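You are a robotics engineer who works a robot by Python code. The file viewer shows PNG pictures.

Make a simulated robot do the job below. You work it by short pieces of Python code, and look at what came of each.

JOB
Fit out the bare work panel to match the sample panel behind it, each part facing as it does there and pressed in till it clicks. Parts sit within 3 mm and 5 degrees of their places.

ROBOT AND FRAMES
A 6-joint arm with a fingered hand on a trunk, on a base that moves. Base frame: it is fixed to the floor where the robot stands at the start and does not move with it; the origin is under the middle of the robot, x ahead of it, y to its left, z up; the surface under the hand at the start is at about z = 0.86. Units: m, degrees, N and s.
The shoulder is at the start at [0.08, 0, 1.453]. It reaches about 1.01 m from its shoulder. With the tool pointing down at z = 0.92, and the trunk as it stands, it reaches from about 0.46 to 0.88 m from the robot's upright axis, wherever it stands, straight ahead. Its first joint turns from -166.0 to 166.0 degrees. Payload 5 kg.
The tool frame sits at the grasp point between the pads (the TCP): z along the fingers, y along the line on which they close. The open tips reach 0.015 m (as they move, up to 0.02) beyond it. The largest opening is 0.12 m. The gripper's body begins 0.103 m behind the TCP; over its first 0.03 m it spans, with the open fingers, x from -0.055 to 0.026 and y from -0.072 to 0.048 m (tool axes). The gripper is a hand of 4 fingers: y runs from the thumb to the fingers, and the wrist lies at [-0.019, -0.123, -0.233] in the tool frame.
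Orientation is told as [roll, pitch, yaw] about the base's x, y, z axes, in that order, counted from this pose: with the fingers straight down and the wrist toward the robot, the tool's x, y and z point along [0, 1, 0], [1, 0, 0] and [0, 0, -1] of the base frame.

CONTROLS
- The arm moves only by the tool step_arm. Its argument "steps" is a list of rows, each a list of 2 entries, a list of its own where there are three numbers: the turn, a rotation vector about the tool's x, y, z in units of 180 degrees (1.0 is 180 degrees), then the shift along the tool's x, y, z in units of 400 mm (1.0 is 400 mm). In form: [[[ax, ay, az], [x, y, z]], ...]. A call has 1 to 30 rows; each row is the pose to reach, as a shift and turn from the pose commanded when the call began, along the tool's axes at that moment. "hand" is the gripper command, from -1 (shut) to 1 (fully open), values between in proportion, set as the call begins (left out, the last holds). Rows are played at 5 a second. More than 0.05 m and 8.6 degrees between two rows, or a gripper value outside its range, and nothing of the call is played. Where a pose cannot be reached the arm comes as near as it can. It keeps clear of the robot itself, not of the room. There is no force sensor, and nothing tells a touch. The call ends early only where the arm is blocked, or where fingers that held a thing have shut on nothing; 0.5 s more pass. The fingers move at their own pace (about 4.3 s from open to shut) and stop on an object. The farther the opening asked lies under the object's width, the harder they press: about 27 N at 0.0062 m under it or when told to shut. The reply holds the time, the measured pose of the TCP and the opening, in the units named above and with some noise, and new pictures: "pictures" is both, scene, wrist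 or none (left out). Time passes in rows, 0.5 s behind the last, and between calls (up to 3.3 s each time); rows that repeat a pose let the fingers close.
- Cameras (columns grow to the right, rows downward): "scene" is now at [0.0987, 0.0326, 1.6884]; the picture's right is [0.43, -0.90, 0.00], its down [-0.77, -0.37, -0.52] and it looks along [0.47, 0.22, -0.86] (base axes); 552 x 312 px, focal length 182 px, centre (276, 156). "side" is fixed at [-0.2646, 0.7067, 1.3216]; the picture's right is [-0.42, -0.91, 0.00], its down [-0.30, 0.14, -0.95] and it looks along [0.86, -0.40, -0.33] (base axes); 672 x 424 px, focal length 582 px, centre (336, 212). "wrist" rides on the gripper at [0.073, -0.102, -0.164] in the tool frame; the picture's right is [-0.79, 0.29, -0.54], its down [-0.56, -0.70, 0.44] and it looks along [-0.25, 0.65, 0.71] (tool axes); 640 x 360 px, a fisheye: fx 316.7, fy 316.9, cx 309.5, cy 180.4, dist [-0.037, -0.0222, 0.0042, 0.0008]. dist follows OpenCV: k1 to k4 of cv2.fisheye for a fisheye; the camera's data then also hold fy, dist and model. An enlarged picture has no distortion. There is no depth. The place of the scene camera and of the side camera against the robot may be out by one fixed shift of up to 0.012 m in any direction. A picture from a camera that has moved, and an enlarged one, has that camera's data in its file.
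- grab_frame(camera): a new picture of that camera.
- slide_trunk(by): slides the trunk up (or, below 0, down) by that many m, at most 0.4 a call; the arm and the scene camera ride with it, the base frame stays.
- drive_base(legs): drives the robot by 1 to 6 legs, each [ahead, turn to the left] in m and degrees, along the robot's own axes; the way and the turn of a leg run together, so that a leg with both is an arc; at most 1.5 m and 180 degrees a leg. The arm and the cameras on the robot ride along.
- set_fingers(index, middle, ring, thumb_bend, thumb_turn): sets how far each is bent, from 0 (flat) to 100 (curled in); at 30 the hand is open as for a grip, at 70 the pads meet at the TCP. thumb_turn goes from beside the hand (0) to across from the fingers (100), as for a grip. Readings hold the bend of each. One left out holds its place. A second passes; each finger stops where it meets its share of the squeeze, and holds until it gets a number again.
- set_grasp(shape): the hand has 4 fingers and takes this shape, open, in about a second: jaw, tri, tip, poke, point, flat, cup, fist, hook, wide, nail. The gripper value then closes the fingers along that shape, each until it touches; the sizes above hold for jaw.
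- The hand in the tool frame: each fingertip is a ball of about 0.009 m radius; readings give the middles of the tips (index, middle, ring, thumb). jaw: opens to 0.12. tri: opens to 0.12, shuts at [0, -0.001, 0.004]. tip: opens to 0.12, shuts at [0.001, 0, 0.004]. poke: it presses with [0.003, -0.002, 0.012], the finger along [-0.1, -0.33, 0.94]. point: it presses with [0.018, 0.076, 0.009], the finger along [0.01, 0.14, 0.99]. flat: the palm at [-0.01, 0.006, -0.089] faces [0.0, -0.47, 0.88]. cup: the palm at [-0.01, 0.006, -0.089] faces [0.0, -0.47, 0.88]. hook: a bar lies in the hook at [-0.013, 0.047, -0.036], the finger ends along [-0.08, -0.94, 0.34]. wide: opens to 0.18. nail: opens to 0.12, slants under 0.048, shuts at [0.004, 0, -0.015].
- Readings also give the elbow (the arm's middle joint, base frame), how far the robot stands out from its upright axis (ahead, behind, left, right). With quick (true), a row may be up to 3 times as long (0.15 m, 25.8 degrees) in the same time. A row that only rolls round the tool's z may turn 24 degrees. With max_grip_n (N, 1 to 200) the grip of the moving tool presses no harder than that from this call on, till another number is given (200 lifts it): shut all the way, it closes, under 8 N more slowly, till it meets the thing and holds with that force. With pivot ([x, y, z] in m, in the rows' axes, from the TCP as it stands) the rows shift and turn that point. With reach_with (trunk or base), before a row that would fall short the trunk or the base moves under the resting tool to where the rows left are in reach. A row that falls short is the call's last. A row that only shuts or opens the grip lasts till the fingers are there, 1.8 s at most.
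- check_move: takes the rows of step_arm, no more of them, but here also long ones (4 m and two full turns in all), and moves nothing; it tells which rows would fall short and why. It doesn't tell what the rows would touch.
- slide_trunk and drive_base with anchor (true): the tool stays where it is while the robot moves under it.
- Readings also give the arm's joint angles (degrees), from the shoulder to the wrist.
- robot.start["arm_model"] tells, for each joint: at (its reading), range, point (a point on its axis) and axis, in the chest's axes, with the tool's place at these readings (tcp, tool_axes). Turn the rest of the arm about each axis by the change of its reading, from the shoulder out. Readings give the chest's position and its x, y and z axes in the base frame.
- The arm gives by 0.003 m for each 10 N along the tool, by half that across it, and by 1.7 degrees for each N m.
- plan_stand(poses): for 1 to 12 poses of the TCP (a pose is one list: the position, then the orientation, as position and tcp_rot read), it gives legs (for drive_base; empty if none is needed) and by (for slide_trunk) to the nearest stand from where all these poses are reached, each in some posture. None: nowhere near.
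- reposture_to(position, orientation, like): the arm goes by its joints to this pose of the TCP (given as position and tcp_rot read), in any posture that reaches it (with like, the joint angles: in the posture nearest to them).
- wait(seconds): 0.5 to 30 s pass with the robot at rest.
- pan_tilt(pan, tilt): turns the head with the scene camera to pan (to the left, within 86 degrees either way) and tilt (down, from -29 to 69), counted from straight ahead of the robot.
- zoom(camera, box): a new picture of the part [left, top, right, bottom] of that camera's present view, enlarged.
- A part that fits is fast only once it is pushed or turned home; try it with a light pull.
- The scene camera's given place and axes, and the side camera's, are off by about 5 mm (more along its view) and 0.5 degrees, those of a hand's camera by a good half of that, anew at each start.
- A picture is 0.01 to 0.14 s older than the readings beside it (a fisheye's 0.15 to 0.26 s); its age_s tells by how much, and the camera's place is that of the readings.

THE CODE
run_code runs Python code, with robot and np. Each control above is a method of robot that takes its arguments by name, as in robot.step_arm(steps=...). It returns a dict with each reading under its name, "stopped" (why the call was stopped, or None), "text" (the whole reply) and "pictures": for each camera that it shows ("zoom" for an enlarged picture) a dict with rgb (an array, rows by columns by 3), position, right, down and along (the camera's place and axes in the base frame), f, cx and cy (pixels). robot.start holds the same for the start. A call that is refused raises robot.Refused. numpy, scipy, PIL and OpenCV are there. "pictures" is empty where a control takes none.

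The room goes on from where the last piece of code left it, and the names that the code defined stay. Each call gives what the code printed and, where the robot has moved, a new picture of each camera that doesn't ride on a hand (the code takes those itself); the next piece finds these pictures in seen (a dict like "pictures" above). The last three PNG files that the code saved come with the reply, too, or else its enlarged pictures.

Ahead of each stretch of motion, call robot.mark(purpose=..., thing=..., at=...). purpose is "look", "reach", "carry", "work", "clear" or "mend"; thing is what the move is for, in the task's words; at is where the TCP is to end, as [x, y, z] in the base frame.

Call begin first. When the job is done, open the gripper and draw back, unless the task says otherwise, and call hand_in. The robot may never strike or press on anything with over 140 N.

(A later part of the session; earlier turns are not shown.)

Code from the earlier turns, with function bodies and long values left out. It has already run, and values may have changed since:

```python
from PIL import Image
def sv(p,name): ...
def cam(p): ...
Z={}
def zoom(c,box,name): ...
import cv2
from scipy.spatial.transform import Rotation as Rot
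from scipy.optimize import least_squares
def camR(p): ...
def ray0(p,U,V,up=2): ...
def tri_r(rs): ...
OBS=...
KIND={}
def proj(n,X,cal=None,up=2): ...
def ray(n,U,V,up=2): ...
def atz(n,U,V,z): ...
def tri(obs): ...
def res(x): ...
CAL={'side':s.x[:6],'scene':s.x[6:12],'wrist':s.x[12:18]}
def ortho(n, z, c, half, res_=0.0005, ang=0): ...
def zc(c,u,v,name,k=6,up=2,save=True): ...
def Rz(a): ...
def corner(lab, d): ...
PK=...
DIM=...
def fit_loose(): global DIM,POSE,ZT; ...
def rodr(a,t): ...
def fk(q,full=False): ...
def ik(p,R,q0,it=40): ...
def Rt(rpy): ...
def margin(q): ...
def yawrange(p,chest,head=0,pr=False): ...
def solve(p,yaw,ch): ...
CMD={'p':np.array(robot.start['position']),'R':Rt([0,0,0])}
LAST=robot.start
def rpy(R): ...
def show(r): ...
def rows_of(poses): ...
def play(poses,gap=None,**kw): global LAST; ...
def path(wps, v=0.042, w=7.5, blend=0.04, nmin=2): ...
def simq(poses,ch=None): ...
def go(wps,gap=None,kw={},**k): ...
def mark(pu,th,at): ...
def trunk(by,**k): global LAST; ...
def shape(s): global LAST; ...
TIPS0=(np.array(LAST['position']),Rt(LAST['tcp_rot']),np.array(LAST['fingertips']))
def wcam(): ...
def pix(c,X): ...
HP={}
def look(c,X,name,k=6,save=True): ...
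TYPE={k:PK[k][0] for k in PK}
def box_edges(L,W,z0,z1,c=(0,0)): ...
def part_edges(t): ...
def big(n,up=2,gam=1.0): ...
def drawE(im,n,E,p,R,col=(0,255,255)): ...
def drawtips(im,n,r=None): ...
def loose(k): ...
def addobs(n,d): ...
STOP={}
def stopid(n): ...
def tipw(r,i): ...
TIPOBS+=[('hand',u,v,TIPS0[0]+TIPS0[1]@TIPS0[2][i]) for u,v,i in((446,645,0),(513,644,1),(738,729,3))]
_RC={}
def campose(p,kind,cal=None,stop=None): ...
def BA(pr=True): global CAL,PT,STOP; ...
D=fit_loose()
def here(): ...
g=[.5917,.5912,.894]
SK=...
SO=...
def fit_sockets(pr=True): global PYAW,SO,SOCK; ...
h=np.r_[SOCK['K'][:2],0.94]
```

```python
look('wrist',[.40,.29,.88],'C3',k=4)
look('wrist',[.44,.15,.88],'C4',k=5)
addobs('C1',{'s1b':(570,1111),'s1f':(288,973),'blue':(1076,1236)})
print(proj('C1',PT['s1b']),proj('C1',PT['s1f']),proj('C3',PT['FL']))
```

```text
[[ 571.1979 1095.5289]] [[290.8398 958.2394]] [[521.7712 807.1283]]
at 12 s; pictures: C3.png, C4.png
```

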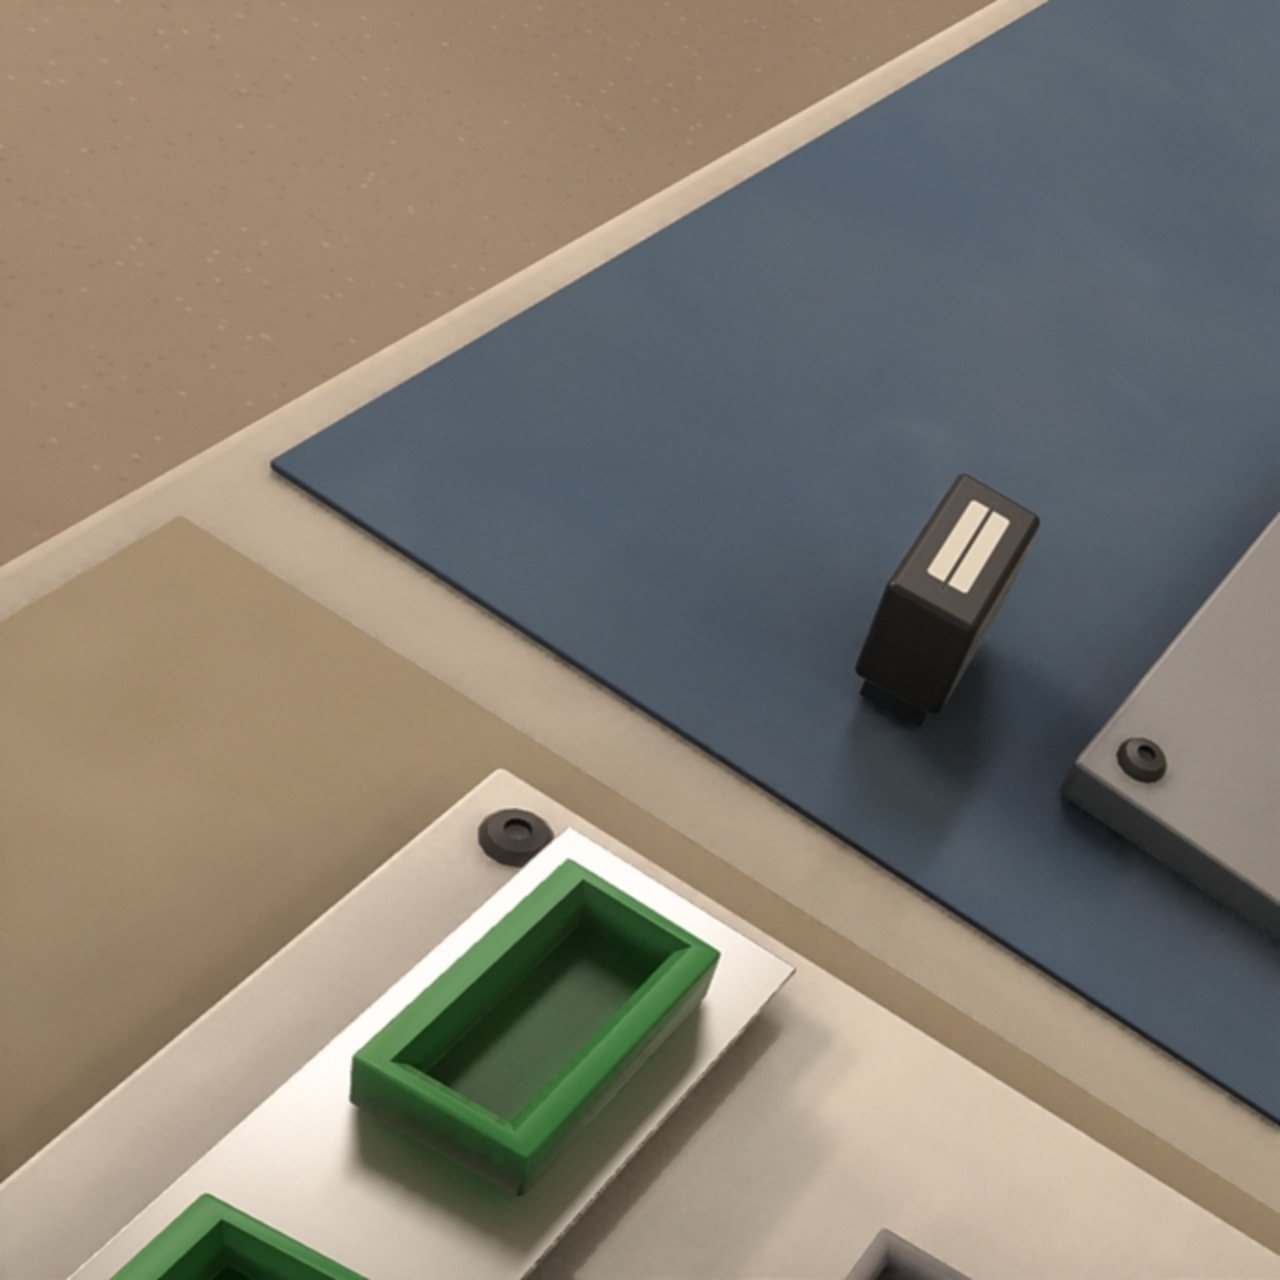

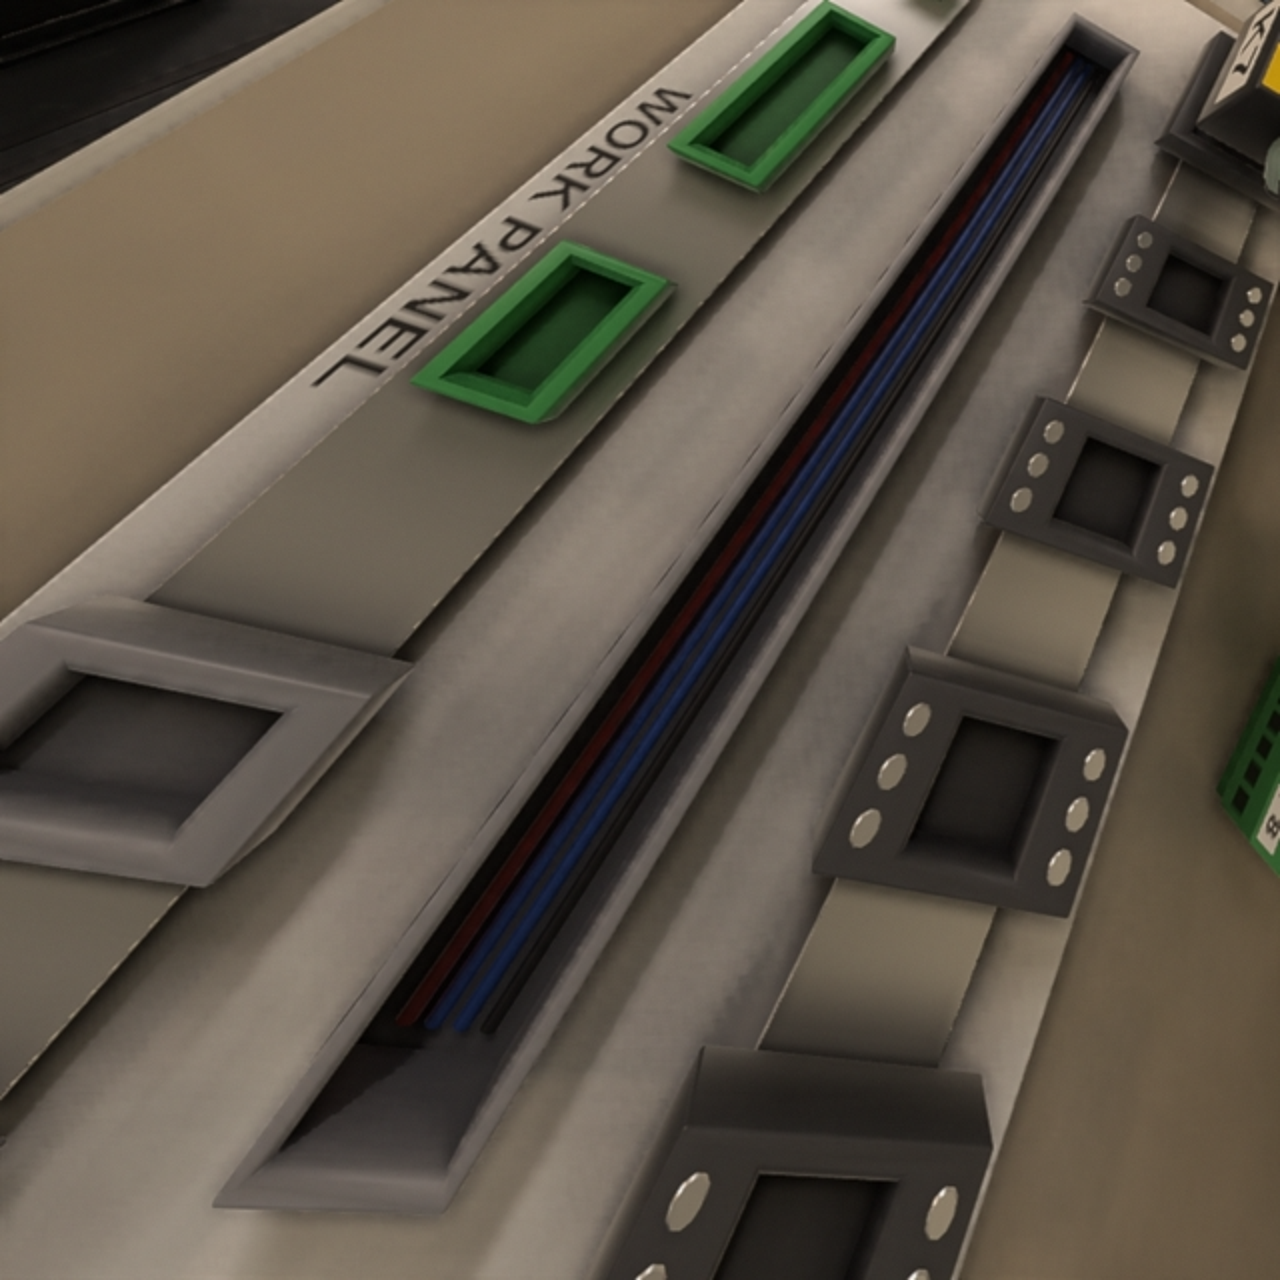

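```python
addobs('C3',{'FL':(517,830),'tsf':(1147,752)}); addobs('p4',{'tsf':(435,300)})
addobs('C4',{'s2f':(1038,465),'s2b':(1178,518),'s3f':(892,771),'s3b':(1077,814)})
TIPOBS.append(('B2',738,535,tipw(HP['B2'][2],3)))
BA()
SK['g6']+=[('C3','FL',569,857),('C3','BL',721,953),('C3','BR',526,1158),('C3','FR',353,1056)]
SK['g8']+=[('C4','BL',896,38),('C4','BR',759,190),('C4','FR',667,146),('C3','FL',206,1192)]
SK['g4']+=[('C4','FL',564,244),('C4','BL',671,283),('C4','BR',532,423),('C4','FR',411,380)]
SK['cover']+=[('C1','FL',138,344),('C1','BL',303,442),('C4','FR',214,1206),('C4','BR',446,1211)]
SK['K']+=[('C1','FL',507,388),('C1','FR',375,646)]
SK['red']+=[('C4','BR',206,887),('C4','BL',367,699)]
fit_sockets()
PK['black'][2].extend([('C3','tBL',963,473),('C3','tBR',1041,520),('C3','tFL',889,584),('C3','tFR',970,630)])
DIM.update(fit_loose())
FEAT={t:{} for t in DIM}
p,R=loose('K')
for k in('kyFL','kyBL','kyBR','kyFR','k1','k2','k3','k4'): FEAT['K'][k]=R.T@(PT[k]-p); print(k,FEAT['K'][k]*1000)
for uv in((687,500),(808,573),(763,681),(637,608)): print('pocket',R.T@(atz('A1',*uv,ZT+DIM['K'][2])-p)*1000)
for uv in((380,931),(546,1007),(486,1171),(313,1081)): print('s1 pocket',Rz(PYAW).T@(atz('C1',*uv,SOCK['K'][2])-SOCK['blue'])*1000)
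for uv in((575,364),(848,423),(735,759),(450,707)): print('K pocket',Rz(PYAW).T@(atz('ra',*uv,SOCK['K'][2])-SOCK['K'])*1000)
for uv in((585,880),(692,948),(515,1127),(391,1061)): print('g6 pocket',Rz(PYAW).T@(atz('C3',*uv,SOCK['g6'][2])-SOCK['g6'])*1000)
def fpt(t,l): return FEAT[t][l] if l in FEAT[t] else corner(l,DIM[t])
def fit_held(k,obs,sig_tilt=3.0,p0=None,yaw0=None):
    t=TYPE[k]; S=SOCK[k] if p0 is None else np.array(p0); Rp=Rz(PYAW if yaw0 is None else yaw0)
    def pose(x): return S+Rp@x[:3],Rp@Rot.from_rotvec(np.radians(x[3:])).as_matrix()
    def res(x):
        p,R=pose(x); r=[]
        for n,l,u,v in obs:
            if '-' in l:
                a,b=proj(n,np.array([p+R@fpt(t,m) for m in l.split('-')])); d=(b-a)/np.linalg.norm(b-a); e=np.array([u+.5,v+.5])-a; r+=[d[0]*e[1]-d[1]*e[0],0]
            else: r+=list(proj(n,p+R@fpt(t,l))[0]-[u+.5,v+.5])
        return np.r_[r,x[3:5]/sig_tilt]
    s=least_squares(res,np.r_[0,0,.01,0,0,0],x_scale=[1e-3]*3+[1]*3); s=least_squares(res,s.x,x_scale=[1e-3]*3+[1]*3,loss='soft_l1',f_scale=2)
    sd=np.sqrt(np.diag(np.linalg.inv(s.jac.T@s.jac)))*1.5
    print(k,'foot vs socket (back,left,up) mm',np.round(s.x[:3]*1000,2),'rot',np.round(s.x[3:],2),'sd',np.round(sd*[1e3,1e3,1e3,1,1,1],2)); print('   res',np.round(s.fun[:-2]).astype(int))
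    return pose(s.x)
PK_=fit_held('K',[('C1','kyFL',722,256),('C1','kyBL',771,289),('C1','kyBR',668,557),('C1','kyFR',609,522),('C2','kyFL',715,219),('C2','kyBL',677,201),('C2','kyBR',890,134),('C2','kyFR',928,151),('C2','k4',668,61),('C2','bFL',702,518),('C2','bFR',931,438),('C2','bBL',447,393),('C1','bFR',440,630)])
p,R=PK_
for uv in((699,551),(885,482)):
    o,d=ray('C2',*uv); o=R.T@(o-p); d=R.T@d; print('foot',(o-d*o[2]/d[2])*1000)
```

```text
tip A1 [-2.2  0.7]; tip A1 [-1.4  1.8]; tip A2 [-0.9  1.1]; tip A2 [-0.8 -2.2]; tip hand [-1.   1.8]; tip hand [-1.1  1.1]; tip hand [-0.8 -0.7]; tip B2 [ 1.1 -1.7]; 
side [-0.096  14.5022  3.6829] [ 0.2484 -0.2508 -0.0549]
scene [ 3.5874 13.4574  6.1576] [0.2587 0.3126 0.1825]
wrist [-2.1479  0.364   0.1533] [0.0588 0.2081 0.084 ]
scene [ 0.015  -0.0014  0.0158] [0.0065 0.0061 0.0042]
scene [-0.0128  0.0078 -0.0122] [-0.0046 -0.0038 -0.0028]
wrist [-0.0751  0.1683  0.2402] [-0.0117 -0.0025 -0.0122]
wrist [ 0.1467 -0.5689 -0.0033] [0.053  0.0444 0.0103]
wrist [-0.2784  0.3678 -0.0407] [-0.0493 -0.0447 -0.0116]
wrist [ 0.1564 -0.0978 -0.1753] [0.0113 0.0085 0.0162]
rms 0.5389594807885757 s1b [0.5787 0.2104 0.8859] s4b [0.6161 0.0645 0.8859] 0.15068185030358502
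K [0.5426 0.2664 0.8854 0.0601 0.0459] [0.5918 0.1235] [-2  2 -1 -1 -2  0  1 -1 -1  1 -1  1  0  0  3  1 -1 -1  0  1]
g6 [0.4173 0.2375 0.8809 0.0217 0.0372] [0.4632 0.1265] [-1  0 -1  0  0 -1  0  1 -1 -1 -2  3  0  0 -1 -1 -2  0 -1  0  2  1 -2  2]
g8 [0.4332 0.1761 0.8809 0.022  0.0476] [0.4633 0.0632] [ 0  1 -2 -2 -1  0 -2  0 -2 -1  0  2  1  0 -2 -2  0  0 -2 -2 -2  1 -2  2]
g4 [0.4481 0.1178 0.8809 0.0218 0.0271] [0.4633 0.0029] [ 0  0 -1 -2  0 -1 -1  2 -2 -1 -2  2  0  1 -4 -2 -1 -3 -3  0  4  2 -2  4]
cover [0.5046 0.1478 0.8851 0.0265 0.2068] [0.5255 0.018 ] [ 0  0  0  0  0  0 -1  0  2 -1 -1  2 -2 -1 -2 -1  0  2  1  0  0  0  1 -1 -2  1]
red [0.4623 0.0621 0.8831 0.0435 0.0187] [ 0.4633 -0.0545] [ 3  0 -3 -3  2  0  1 -1 -2  4  1 -1 -4 -2  1 -1  0  3  1  1  4  0]
black [0.473  0.02   0.8831 0.0435 0.0187] [ 0.4631 -0.098 ] [ 2  0  0  0 -1 -1 -1 -1  1  1  0  4]
blue [0.5582 0.2052 0.8854] [0.5917 0.0603] 0.8859253415287659
orange [0.5707 0.1565 0.8854] [0.5917 0.0101] 0.8859405804681716
white [0.5832 0.1079 0.8854] [ 0.5918 -0.0401] 0.8859583133456495
yellow [0.5957 0.0593 0.8854] [ 0.5918 -0.0903] 0.885945557080312
yaw 14.359489520112287
blue [ 0.6578  0.2456 35.5922] [ 1  0 -1 -1  0  3 -1  2  1 -1  1  1  0  0  0  1  2 -1 -1  0 -1 -1  1 -2  1 -2]
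white [ 0.6858  0.0384 88.2882] [-8  2  3  4  3 -4 -1 -2  4  3 -3  2  2 -1  3  2]
yellow [ 0.6723 -0.1775 22.981 ] [ 1 -2 -1 -1  2  1 -3  1 -1  1  1  0  1  5  2 -1  0  0  1  0  2 -2]
orange [  0.6101   0.5091 168.2363] [-1  0  1  0 -1  1 -1  0  3 -1 -1 -1  0  1  0  0  0 -2]
aux [ 0.6232  0.4092 14.0755] [ 0  0 -2 -1  0  1  0 -1  2 -1  0  1  0  0 -1  0 -1  2 -1  4  2  0  1  0  1  1  1  2]
K [  0.5932   0.5905 -84.2504] [ 1  2 -3  0  1  3 -2 -3  2 -1  0  0  1 -1 -1 -1  1 -1  1 -2  1 -1 -1  3  1 -3 -1  2  0 -1  0  1  0  1  0  1]
g4 [ 0.5764  0.6673 39.9442] [-3 -3 -2  2  0  1  1  0  2 -1 -1  1  1  0  2 -1  1  3  1 -1  0  1  0  0  1 -2  0  2  0 -1 -2  1 -1  0  1  0  0 -1]
g6 [  0.6407   0.3462 -95.9906] [ 0 -1 -2 -2 -2  1  1  1  1  0  0  0 -1  1 -1  0  0 -2  1  8  3  3  1 -2]
g8 [ 0.6636  0.1451 -5.599 ] [ 0 -2  1  1  1  2 -1 -1  1  2  1  0  0  1  0  1 -1 -1 -1 -2  0  1  1 -1]
red [ 0.7441 -0.1063 99.7054] [ 5  0 -1  1  1  4 -2  5  1 -1 -2  1 -1  3  0 -3 -3 -3  0  1  3 -2  3  2]
black [  0.3873   0.3388 113.3278] [-2 -1  0 -1 -1  0 -1  1 -2  1  1  0  0 -3 -1 -4  0 -4  1 -5 -1 -4 -2 -5 -2 -2  0 -1]
0.8524225919743434
relay [27.8958 21.756  42.9741 22.6131 17.2917  7.8803]
aux [33.5941 27.5066 27.7951 22.0806 17.8611  6.7221]
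K [53.3207 44.1008 50.5254 43.7586 37.3091  7.6055]
g4 [15.7639 22.0754 25.8111 12.4262 20.0135  7.5657]
g6 [15.3314 32.7538 26.3842 11.769  31.1245  7.8493]
g8 [15.5855 42.5091 25.6088 13.47   39.9416  7.3562]
fuse [31.2087 13.8134 29.8556 25.9371 11.1195  7.1082]
kyFL [-25.5753  19.7063  51.7743]
kyBL [-17.4925  19.9262  51.4876]
kyBR [-17.5935 -20.1622  51.1818]
kyFR [-25.7442 -20.5398  51.5457]
k1 [21.8876 14.5111 51.8661]
k2 [21.8385  4.4471 51.8588]
k3 [21.8509 -5.5686 51.758 ]
k4 [ 21.9836 -15.2313  51.5418]
pocket [-11.707    9.6878  50.5254]
pocket [12.1405  9.8561 50.5254]
pocket [11.4121 -9.7318 50.5254]
pocket [-11.9083  -9.818   50.5254]
s1 pocket [-12.4785   8.8959   0.    ]
s1 pocket [12.9493  9.7814  0.    ]
s1 pocket [12.9678 -9.8133  0.    ]
s1 pocket [-12.4761  -9.0276   0.    ]
K pocket [23.2153 19.3968  0.    ]
K pocket [ 23.9788 -19.3749   0.    ]
K pocket [-22.7519 -18.1897   0.    ]
K pocket [-22.6861  18.9907   0.    ]
g6 pocket [-7.478  17.1676  0.    ]
g6 pocket [ 7.801  16.9584  0.    ]
g6 pocket [  7.2623 -16.0196   0.    ]
g6 pocket [ -7.6884 -16.5577   0.    ]
K foot vs socket (back,left,up) mm [-0.83 -2.39 13.25] rot [-0.41 -0.61  0.1 ] sd [0.17 0.19 0.11 0.2  0.2  0.2 ]
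   res [-1  0  0  0 -1  0 -2  0  1 -2 -2  0 -5  1  0 -2  1  0 -1  0 -1 -3  2  2  3  0]
foot [-22.3132  18.2752   0.    ]
foot [-22.1537 -17.8838   0.    ]
at 12 s; pictures: none, as the robot has not moved
```

```python
HELD={}
def meas(): return np.array(LAST['position']),Rt(LAST['tcp_rot'])
def set_held(k,pose):
    p,R=meas(); HELD.update(k=k,p=R.T@(pose[0]-p),R=R.T@pose[1],tips=np.array(LAST['fingertips']))
def held_now():
    p,R=meas(); return p+R@HELD['p'],R@HELD['R']
def rel():
    p,R=held_now(); Rp=Rz(PYAW); e=Rp.T@(p-SOCK[HELD['k']]); print('  rigid foot vs socket',np.round(e*1000,2),np.round(Rot.from_matrix(Rp.T@R).as_rotvec(degrees=True),2)); return e
def want(dz,comp=0.0,off=(0,0)):
    R=Rz(PYAW)@HELD['R'].T; p=SOCK[HELD['k']]+Rz(PYAW)@np.r_[off,0]+[0,0,dz]-R@HELD['p']
    e=CMD['p']-meas()[0]; e[2]=0
    return p+comp*e,rpy(R)
def seat_pose(k): return SOCK[k]-[0,0,DIM[TYPE[k]][5]],Rz(PYAW)
CNT=[0]
def crop(im,n,X,w,h):
    u,v=proj(n,X)[0]; l=int(np.clip(u-w/2,0,im.shape[1]-w)); t=int(np.clip(v-h/2,0,im.shape[0]-h)); return im[t:t+h,l:l+w]
def check(k,pose=None,wr=True,name='chk',gam=.7):
    CNT[0]+=1; n='c%d'%CNT[0]; X=SOCK[k]+[0,0,.012]; pose=pose or seat_pose(k)
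    look('side',X,n+'s',save=False); a=big(n+'s',gam=gam); b=a.copy(); drawE(b,n+'s',part_edges(TYPE[k]),*pose)
    rows=[np.hstack([crop(a,n+'s',X,660,640),crop(b,n+'s',X,660,640)])]
    if wr:
        look('wrist',X,n+'w',k=3,save=False); a=big(n+'w',gam=gam); b=a.copy(); drawE(b,n+'w',part_edges(TYPE[k]),*pose)
        rows.append(np.hstack([crop(a,n+'w',X,660,600),crop(b,n+'w',X,660,600)]))
    Image.fromarray(np.vstack(rows)).save(name+'.png'); return n
DIM['K'][3:5]=[.044,.036]
set_held('K',PK_)
go([want(0.002)],v=0.012,nmin=3); rel()
check('K',held_now())
```

```text
t 13.3 pos [0.5425, 0.2678, 0.9279] rot [0.4, -0.3, 104.3] err [ 0.7 -1.  -0.8] gap 0.0364 stop None chest 1.4185
   tips [[0.0107, 0.027, 0.005], [-0.0114, 0.027, 0.0035], [-0.0326, -0.0054, -0.0779], [-0.0001, -0.0304, 0.0038]] q [-16.6, 25.0, 0.0, 87.6, 39.3, -106.9, -73.8]
  rigid foot vs socket [ 0.51 -1.24  1.23] [-0.2  -0.11  0.1 ]
at 13 s; pictures: scene, side, chk.png
```

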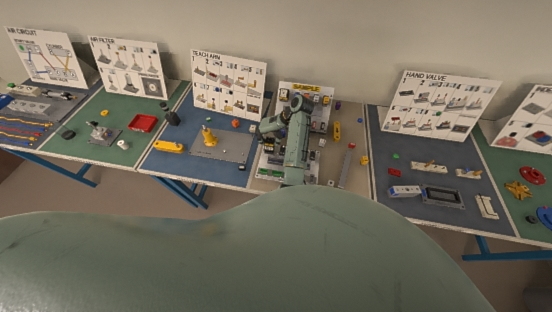

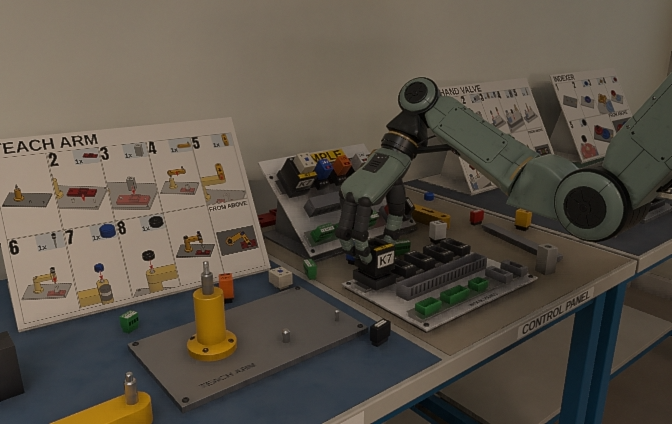

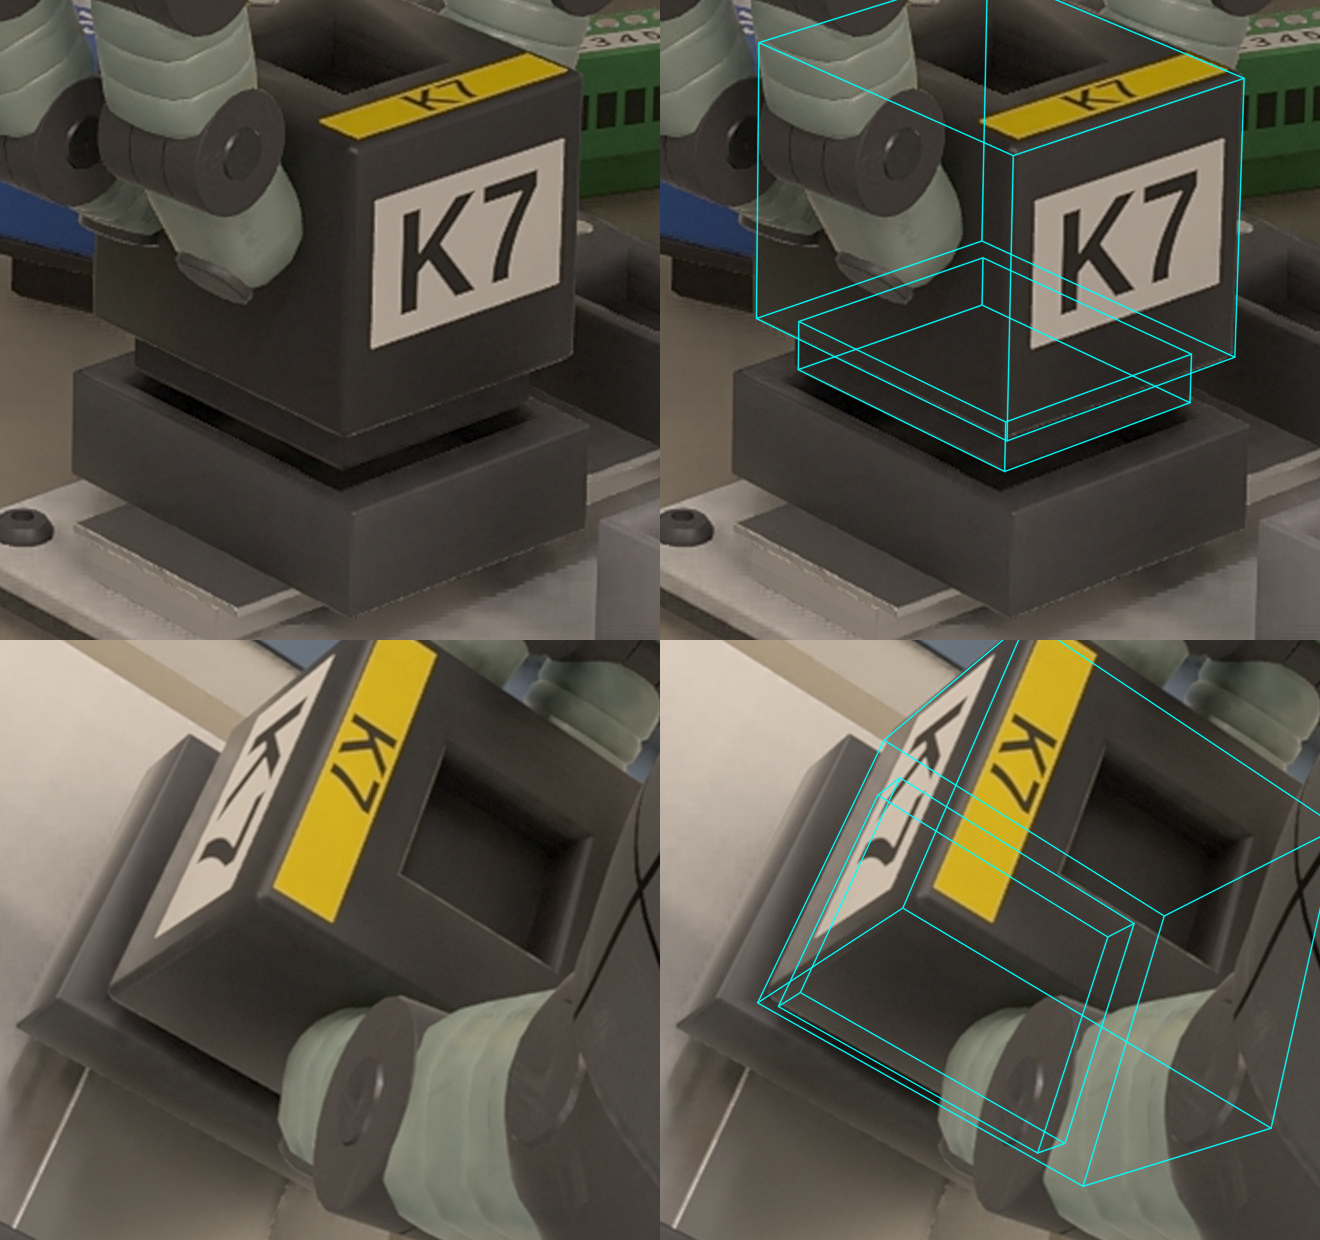

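```python
for n in('A1','A3','A4','B1','C1','C3','C4','c1w'):
    r=HP[n][2]; p=np.array(r['position']);R=Rt(r['tcp_rot']); print(n,Z[n]['position'],R.T@(Z[n]['position']-p)*1000,Rot.from_matrix(R.T@camR(Z[n])).as_rotvec(degrees=True))
r=robot.start; p=np.array(r['position']);R=Rt(r['tcp_rot']); n='r1'; print(n,R.T@(Z[n]['position']-p)*1000,Rot.from_matrix(R.T@camR(Z[n])).as_rotvec(degrees=True))
p,R=meas()
for i in range(4):
    w=wcam(); print(w['position'],R.T@(w['position']-p)*1000,Rot.from_matrix(R.T@camR(w)).as_rotvec(degrees=True))
check('K',held_now())
```

```text
A1 [0.4834 0.6532 1.1173] [  73.0685 -101.4228 -163.505 ] [-34.9677  48.073  140.6112]
A3 [0.4834 0.6532 1.1173] [  73.0685 -101.4228 -163.505 ] [-34.9677  48.073  140.6112]
A4 [0.4834 0.6532 1.1173] [  73.0685 -101.4228 -163.505 ] [-34.9677  48.073  140.6112]
B1 [0.4844 0.654  1.0577] [  74.2597 -100.2955 -164.1052] [-34.9078  47.9879 140.6864]
C1 [0.4951 0.1488 1.1013] [  73.3397 -102.3124 -161.7071] [-34.7112  47.9385 140.6622]
C3 [0.4951 0.1488 1.1013] [  73.3397 -102.3124 -161.7071] [-34.7112  47.9385 140.6622]
C4 [0.4951 0.1488 1.1013] [  73.3397 -102.3124 -161.7071] [-34.7112  47.9385 140.6622]
c1w [0.4982 0.1503 1.0926] [  73.1016 -102.0535 -164.7303] [-34.7045  48.0051 140.5747]
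r1 [  72.9849 -100.3    -163.1729] [-34.9127  48.0495 140.4836]
[0.4982 0.1503 1.0926] [  73.1016 -102.0535 -164.7303] [-34.7045  48.0051 140.5747]
[0.4982 0.1503 1.0926] [  73.1016 -102.0535 -164.7303] [-34.7045  48.0051 140.5747]
[0.4982 0.1503 1.0926] [  73.1016 -102.0535 -164.7303] [-34.7045  48.0051 140.5747]
[0.4982 0.1503 1.0926] [  73.1016 -102.0535 -164.7303] [-34.7045  48.0051 140.5747]
at 13 s; pictures: chk.png
```

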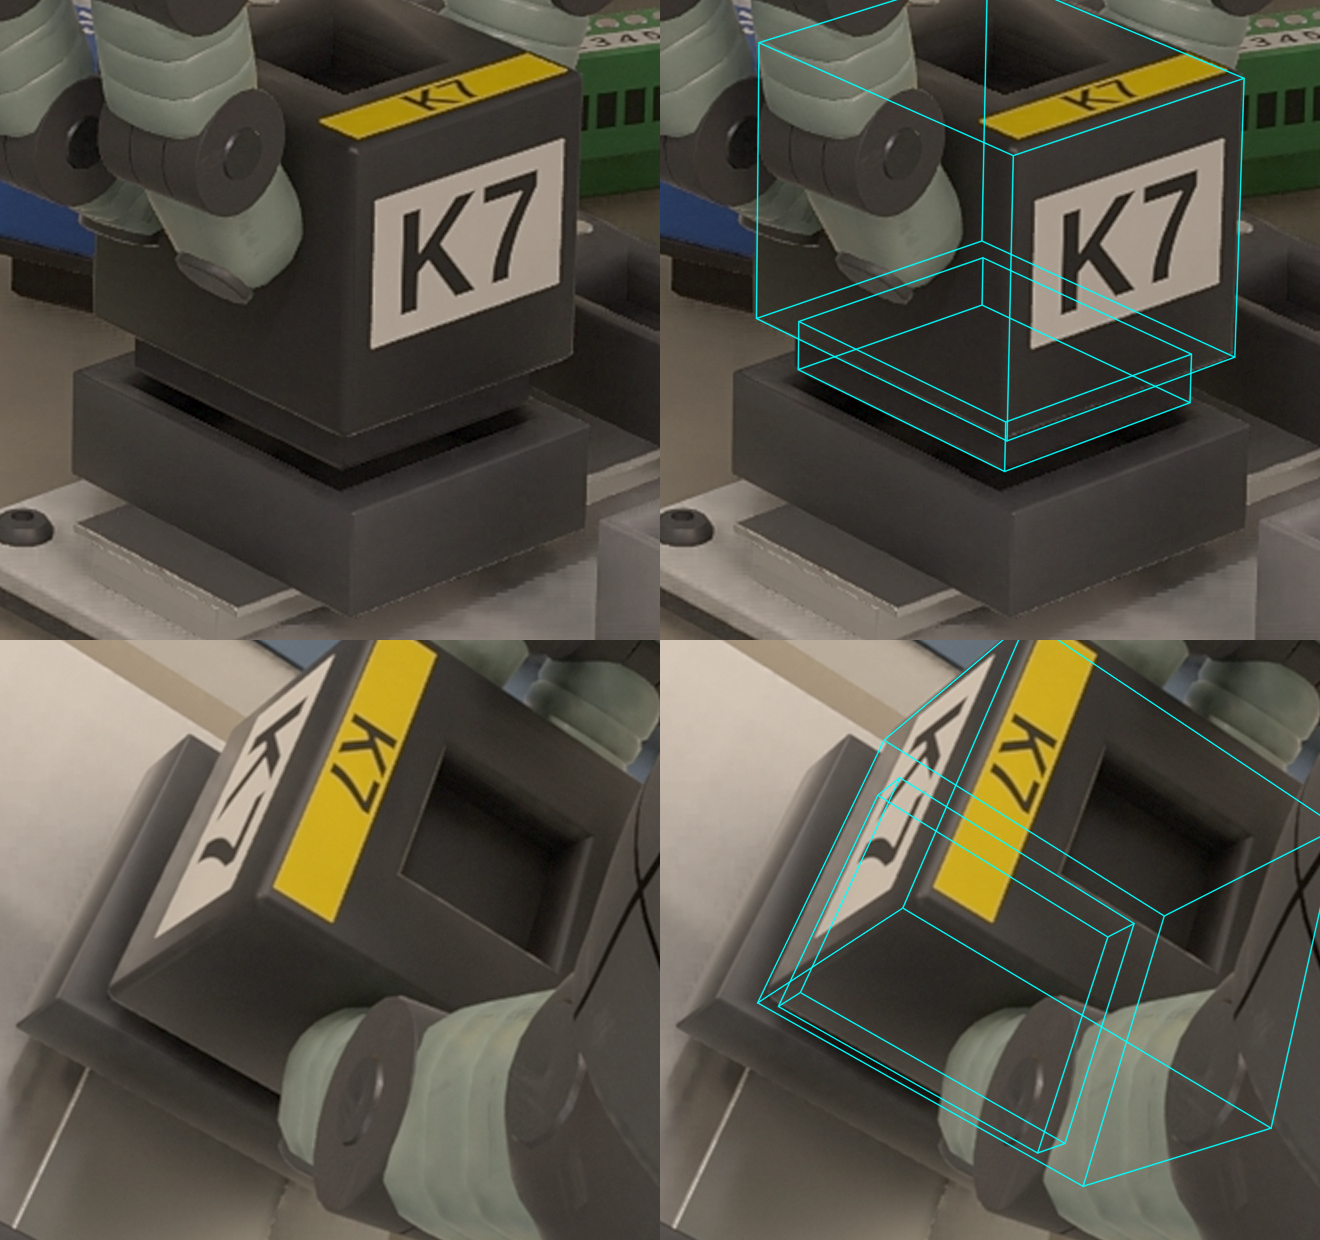

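```python
import inspect
SIGSTOP=np.r_[[0.0009]*3,[0.0015]*3]
def BA(pr=True):
    global CAL,STOP,PT
    names=[k for k in OBS if len({stopid(o[0]) for o in OBS[k]})>1]
    X0=np.array([tri(OBS[k])[0] for k in names])
    byim={}
    for i,k in enumerate(names):
        for n,u,v in OBS[k]: byim.setdefault(n,[]).append((i,u+.5,v+.5))
    byim={n:np.array(v) for n,v in byim.items()}
    st=sorted({stopid(n) for n in byim}-{None}); ns=len(st)
    si=[i for i,k in enumerate(names) if k[0]=='s' and k[1].isdigit()]; ri=[names.index(k) for k in('blue','white','yellow','orange')]
    zi=[names.index(k) for k in('FL','BL','tsc','tsf')]
    wt=np.array([0.5 if k[0]=='_' else 1 for k in names])
    def un(x): return {'side':x[:6],'scene':x[6:12],'wrist':x[12:18]},{k:x[18+6*i:24+6*i] for i,k in enumerate(st)},x[18+6*ns:].reshape(-1,3)
    def pj(n,X,cal,stp):
        p=Z[n];o,R=campose(p,KIND[n],cal,stp);q=(np.atleast_2d(X)-o)@R
        return np.c_[p['f']*q[:,0]/q[:,2]+p['cx'],p['f']*q[:,1]/q[:,2]+p['cy']]*2,q[:,2]
    def res(x,pr=False):
        cal,stp,X=un(x); r=[]
        for n,a in byim.items():
            ii=a[:,0].astype(int); e=(pj(n,X[ii],cal,stp)[0]-a[:,1:])*wt[ii,None]; r.append(e.ravel())
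            if pr and np.abs(e).max()>2: print(n,{names[int(i)]:np.round(ee,1) for i,ee in zip(a[:,0],e) if np.abs(ee).max()>2})
        for n,u,v,P in TIPOBS:
            uv,d=pj(n,P,cal,stp); e=(uv[0]-[u,v])/2/Z[n]['f']*d[0]; r.append(e/0.002)
            if pr: print('tip',n,np.round(e*1000,1),end='; ')
        r.append((X[si,2]-X[si,2].mean())/0.0001); r.append((X[ri,2]-X[ri,2].mean())/0.0002); r.append([(X[zi[0],2]-X[zi[1],2])/0.0002,(X[zi[2],2]-X[zi[3],2])/0.0002])
        for k in st: r.append(stp[k]/SIGSTOP)
        r.append(x[:12]/0.008); r.append(x[12:15]/0.002); r.append(x[15:18]/0.004)
        return np.concatenate(r)
    s=least_squares(res,np.r_[CAL['side'],CAL['scene'],CAL['wrist'],np.concatenate([STOP.get(k,np.zeros(6)) for k in st]),X0.ravel()],x_scale=0.001,loss='soft_l1',f_scale=2,max_nfev=25)
    CAL,STOP,X=un(s.x); PT=dict(zip(names,X)); res(s.x,pr); print()
    for k in CAL: print(k,CAL[k][:3]*1000,np.degrees(CAL[k][3:]))
    if pr:
        for k in st: print(k,STOP[k][:3]*1000,np.degrees(STOP[k][3:]))
    print('rms',np.sqrt(np.mean(s.fun**2)),'s1b',PT['s1b'],'s4b',PT['s4b'],np.linalg.norm(PT['s1b']-PT['s4b']))
for k in SK:
    for n,l,u,v in SK[k]: addobs(n,{'_'+k+l:(u,v)})
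def blob(n,X,rad=0.0021,search=1.7):
    uv=proj(n,X)[0]; rr=max(np.linalg.norm(proj(n,X+d)[0]-uv) for d in([rad,0,0],[0,rad,0]))
    g=big(n).astype('f4').mean(2); R=int(rr*search+12); u,v=int(uv[0]),int(uv[1])
    if u<R or v<R or u+R>=g.shape[1] or v+R>=g.shape[0]: return None
    s=g[v-R:v+R,u-R:u+R]; c=np.median(s[R-3:R+3,R-3:R+3]); lo=np.percentile(s,30)
    if c<lo+25: return None
    m=(s>(c+lo)/2).astype('u1'); N,L,st,ce=cv2.connectedComponentsWithStats(m); i=L[R,R]
    if i==0 or st[i,4]>1.4*np.pi*rr*rr or st[i,4]<0.45*np.pi*rr*rr: return None
    return ce[i]+[u-R,v-R]
for n in('C1','c1w'):
    for k in('s1b','s1f'): print(n,k,blob(n,PT[k]),proj(n,PT[k]))
addobs('c1w',{k:tuple(blob('c1w',PT[k])) for k in('s1b','s1f')})
BA()
for n in('A1','B1','C1','c1w'):
    o,Rc=campose(Z[n],'wrist'); r=HP[n][2]; p=np.array(r['position']);R=Rt(r['tcp_rot'])
    print(n,'vs reading',R.T@(o-p)*1000,Rot.from_matrix(R.T@Rc).as_rotvec(degrees=True),'vs cmd',HP[n][1].T@(o-HP[n][0])*1000,Rot.from_matrix(HP[n][1].T@Rc).as_rotvec(degrees=True))
for n in('c1w','c1s'): Image.fromarray(big(n,gam=.7)).save(n+'.png')
```

```text
C1 s1b [ 569.4254 1110.7042] [[ 570.7761 1111.5922]]
C1 s1f [286.8662 972.2593] [[288.7032 973.5313]]
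c1w s1b [ 608.6052 1115.9617] [[ 602.7259 1117.7182]]
c1w s1f [312.9323 970.7223] [[308.9532 973.9038]]
r1 {'_g4BR': array([0.1, 2.1])}
tip A1 [-2.2  0.5]; tip A1 [-1.4  1.6]; tip A2 [-0.9  0.9]; tip A2 [-0.9 -2. ]; tip hand [0.  1.7]; tip hand [-0.1  1.1]; tip hand [ 0.2 -0.1]; tip B2 [ 0.9 -1.6]; 
side [-0.3188 10.4121  5.1465] [ 0.0222 -0.2648 -0.1996]
scene [ 4.7242 11.3515  7.1861] [0.1536 0.2193 0.1651]
wrist [-1.765   0.939   0.5439] [0.1436 0.1003 0.1148]
('scene', np.float64(0.0987), np.float64(0.0326), np.float64(1.6884)) [0.1121 0.0166 0.3605] [ 0.0069  0.0083 -0.0016]
('scene', np.float64(0.0987), np.float64(0.0331), np.float64(1.6538)) [-0.0545  0.1008 -0.2736] [-0.0016 -0.0008  0.0074]
('wrist', np.float64(0.4509), np.float64(0.2978), np.float64(1.2977)) [-0.0709  0.6407  0.6202] [ 0.0078 -0.0108  0.008 ]
('wrist', np.float64(0.4834), np.float64(0.6532), np.float64(1.1173)) [ 0.0926 -0.9166 -0.5591] [-0.0297  0.0629 -0.0558]
('wrist', np.float64(0.4844), np.float64(0.654), np.float64(1.0577)) [-0.6618  0.5998  0.0607] [-0.0369 -0.0238  0.0061]
('wrist', np.float64(0.4951), np.float64(0.1488), np.float64(1.1013)) [ 0.6633 -0.3192 -0.494 ] [0.0751 0.003  0.0519]
('wrist', np.float64(0.4982), np.float64(0.1503), np.float64(1.0926)) [-0.3567  0.144   0.4896] [ 0.008  -0.0139  0.005 ]
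rms 0.4836033060436398 s1b [0.5787 0.2108 0.8863] s4b [0.616  0.0652 0.8863] 0.15032571844198767
A1 vs reading [  74.3797 -101.9281 -162.5979] [-35.1186  48.3006 140.5821] vs cmd [  74.3443 -102.1325 -161.3897] [-35.3289  48.378  140.5935]
B1 vs reading [  75.1638 -101.6783 -161.6775] [-34.9336  48.2041 140.7265] vs cmd [  74.2217 -101.7829 -161.2684] [-35.0874  48.2927 140.6486]
C1 vs reading [  73.8513 -103.0333 -160.8022] [-34.7181  48.3199 140.6781] vs cmd [  74.2043 -103.8736 -160.3929] [-34.9113  48.4009 140.6628]
c1w vs reading [  73.9116 -102.7528 -162.3644] [-34.7267  48.2773 140.5879] vs cmd [  73.6132 -103.4022 -161.8221] [-34.7281  47.9833 140.4988]
at 13 s; pictures: c1w.png, c1s.png
```

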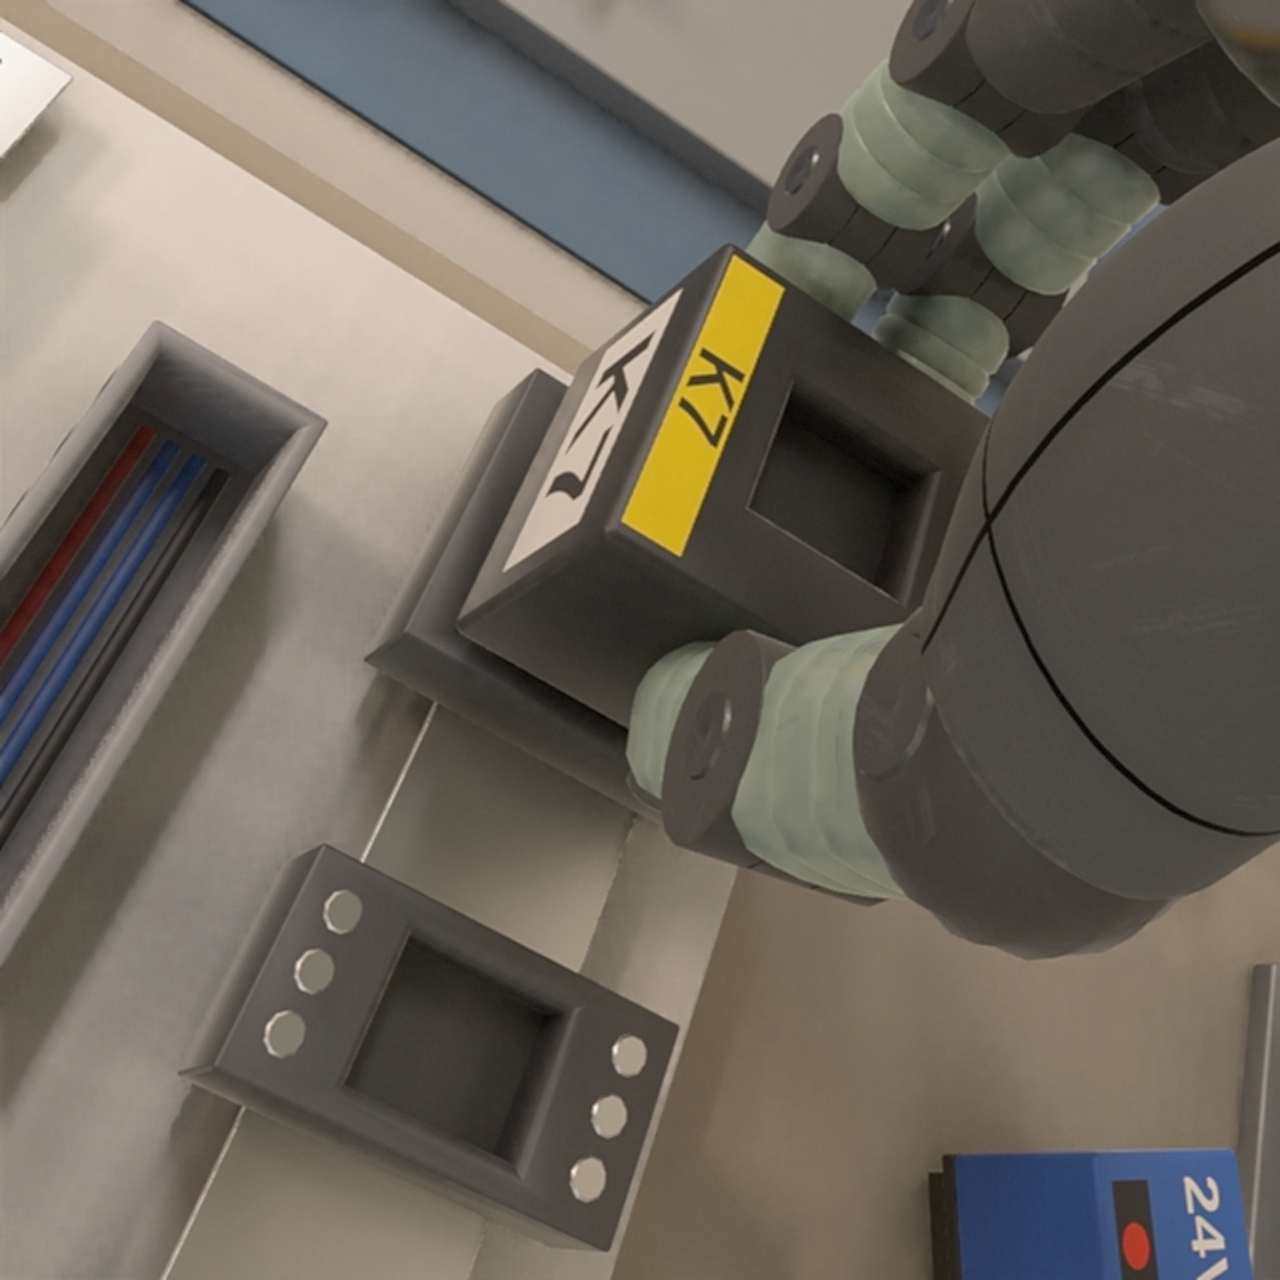

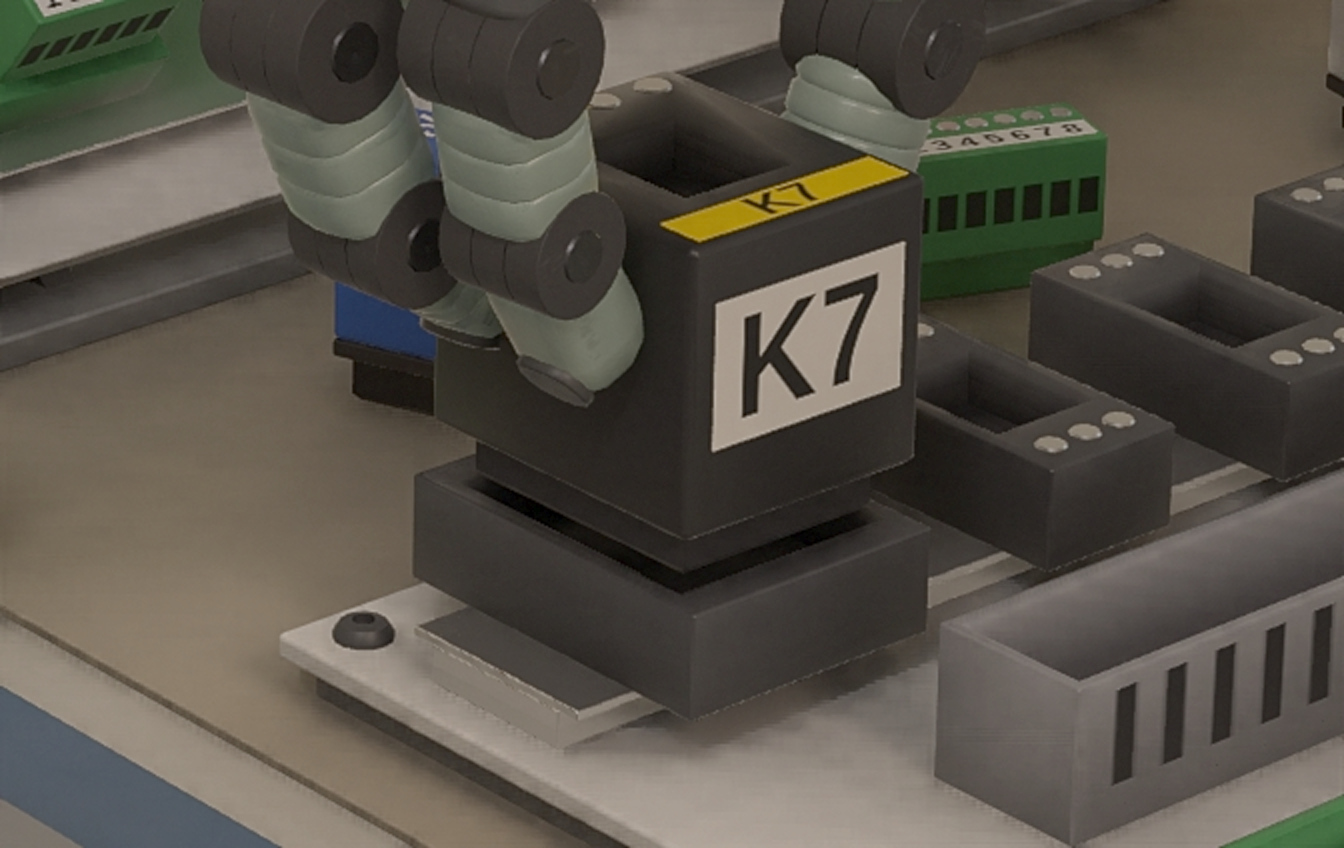

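```python
import io,contextlib
def refit():
    with contextlib.redirect_stdout(io.StringIO()):
        fit_sockets(); DIM.update(fit_loose())
    DIM['K'][3:5]=[.044,.036]
    p,R=loose('K')
    for k in('kyFL','kyBL','kyBR','kyFR','k1','k2','k3','k4'): FEAT['K'][k]=R.T@(PT[k]-p)
    print('ZT',ZT,'yaw',PYAW,'K',SOCK['K'])
def relocate(n,obs={},auto=(),more=[]):
    ob=[(n,k,np.array(v)+.5) for k,v in obs.items()]+[(m,k,np.array([u,v])+.5) for m,k,u,v in more]
    for k in auto:
        b=blob(n,PT[k])
        if b is not None: ob.append((n,k,b+.5))
    key=stopid(n)
    def res(x):
        STOP[key]=x; return np.concatenate([(proj(m,PT[k])[0]-uv)*(0.5 if k[0]=='_' else 1) for m,k,uv in ob]+[x/SIGSTOP])
    s=least_squares(res,np.zeros(6),x_scale=1e-3,loss='soft_l1',f_scale=2); STOP[key]=s.x
    print('reloc',n,[o[1] for o in ob],np.round(s.x[:3]*1000,2),np.round(s.fun[:-6],1))
refit()
relocate('c1w',{'_coverFL':(156,320),'_coverBL':(328,423),'_KFL':(539,368),'_KFR':(404,634)},auto=('s1b','s1f'))
PK_=fit_held('K',[('c1w','kyFL',735,255),('c1w','kyBL',784,288),('c1w','kyBR',681,556),('c1w','kyFR',622,521),('c1s','kyFL',699,242),('c1s','kyBL',661,224),('c1s','kyBR',871,156),('c1s','kyFR',910,173),('c1s','k4',653,85),('c1s','bFL',686,540),('c1s','bFR',915,456),('c1s','bBL',433,417),('c1w','bFR',453,629),('c1s','fFL',683,573),('c1s','fBL',476,471),('c1s','fFR',869,501)])
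def set_held(k,pose):
    p,R=CMD['p'],CMD['R']; HELD.update(k=k,p=R.T@(pose[0]-p),R=R.T@pose[1],tips=np.array(LAST['fingertips']))
def held_now(): return CMD['p']+CMD['R']@HELD['p'],CMD['R']@HELD['R']
def want(dz,off=(0,0),rot=1.0):
    dR=Rot.from_matrix(Rz(PYAW)@HELD['R'].T@CMD['R'].T).as_rotvec()*rot
    R=Rot.from_rotvec(dR).as_matrix()@CMD['R']; p=SOCK[HELD['k']]+Rz(PYAW)@np.r_[off,0]+[0,0,dz]-R@HELD['p']
    return p,rpy(R)
set_held('K',PK_)
```

```text
ZT 0.8527422808872133 yaw 14.418918759068905 K [0.5425 0.2667 0.886 ]
reloc c1w ['_coverFL', '_coverBL', '_KFL', '_KFR', 's1b', 's1f'] [-0.29 -0.05  0.14] [ 1.1  0.6 -0.4 -0.9 -1.  -0.7 -0.9 -0.6 -0.4 -0.   0.9  0.6]
K foot vs socket (back,left,up) mm [ 0.26 -0.42  2.12] rot [-0.07  0.41  0.31] sd [0.16 0.18 0.1  0.18 0.19 0.2 ]
   res [-3  1 -2  2 -2 -1 -2  0 -1 -2 -4  1 -3  0  0 -3 -1 -1  0  0 -2  0  1  2  1 -2  1 -3  0 -2  0  0]
at 13 s; pictures: none, as the robot has not moved
```

```python
w=want(-0.0076-0.005,rot=0.5); mark('work','contactor K7',w[0])
go([w],v=0.004,nmin=4); rel()
check('K')
```

```text
t 14.7 pos [0.5417, 0.2677, 0.9196] rot [0.3, -0.3, 104.2] err [ 0.4 -1.3  5.6] gap 0.0366 stop None chest 1.4184
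   tips [[0.0107, 0.027, 0.005], [-0.0114, 0.027, 0.0035], [-0.0326, -0.0054, -0.0779], [-0.0004, -0.0301, 0.0027]] q [-16.7, 24.6, 0.0, 86.6, 39.0, -105.6, -74.8]
  rigid foot vs socket [  0.    0.  -12.6] [-0.03  0.2   0.15]
at 15 s; pictures: scene, side, chk.png
```

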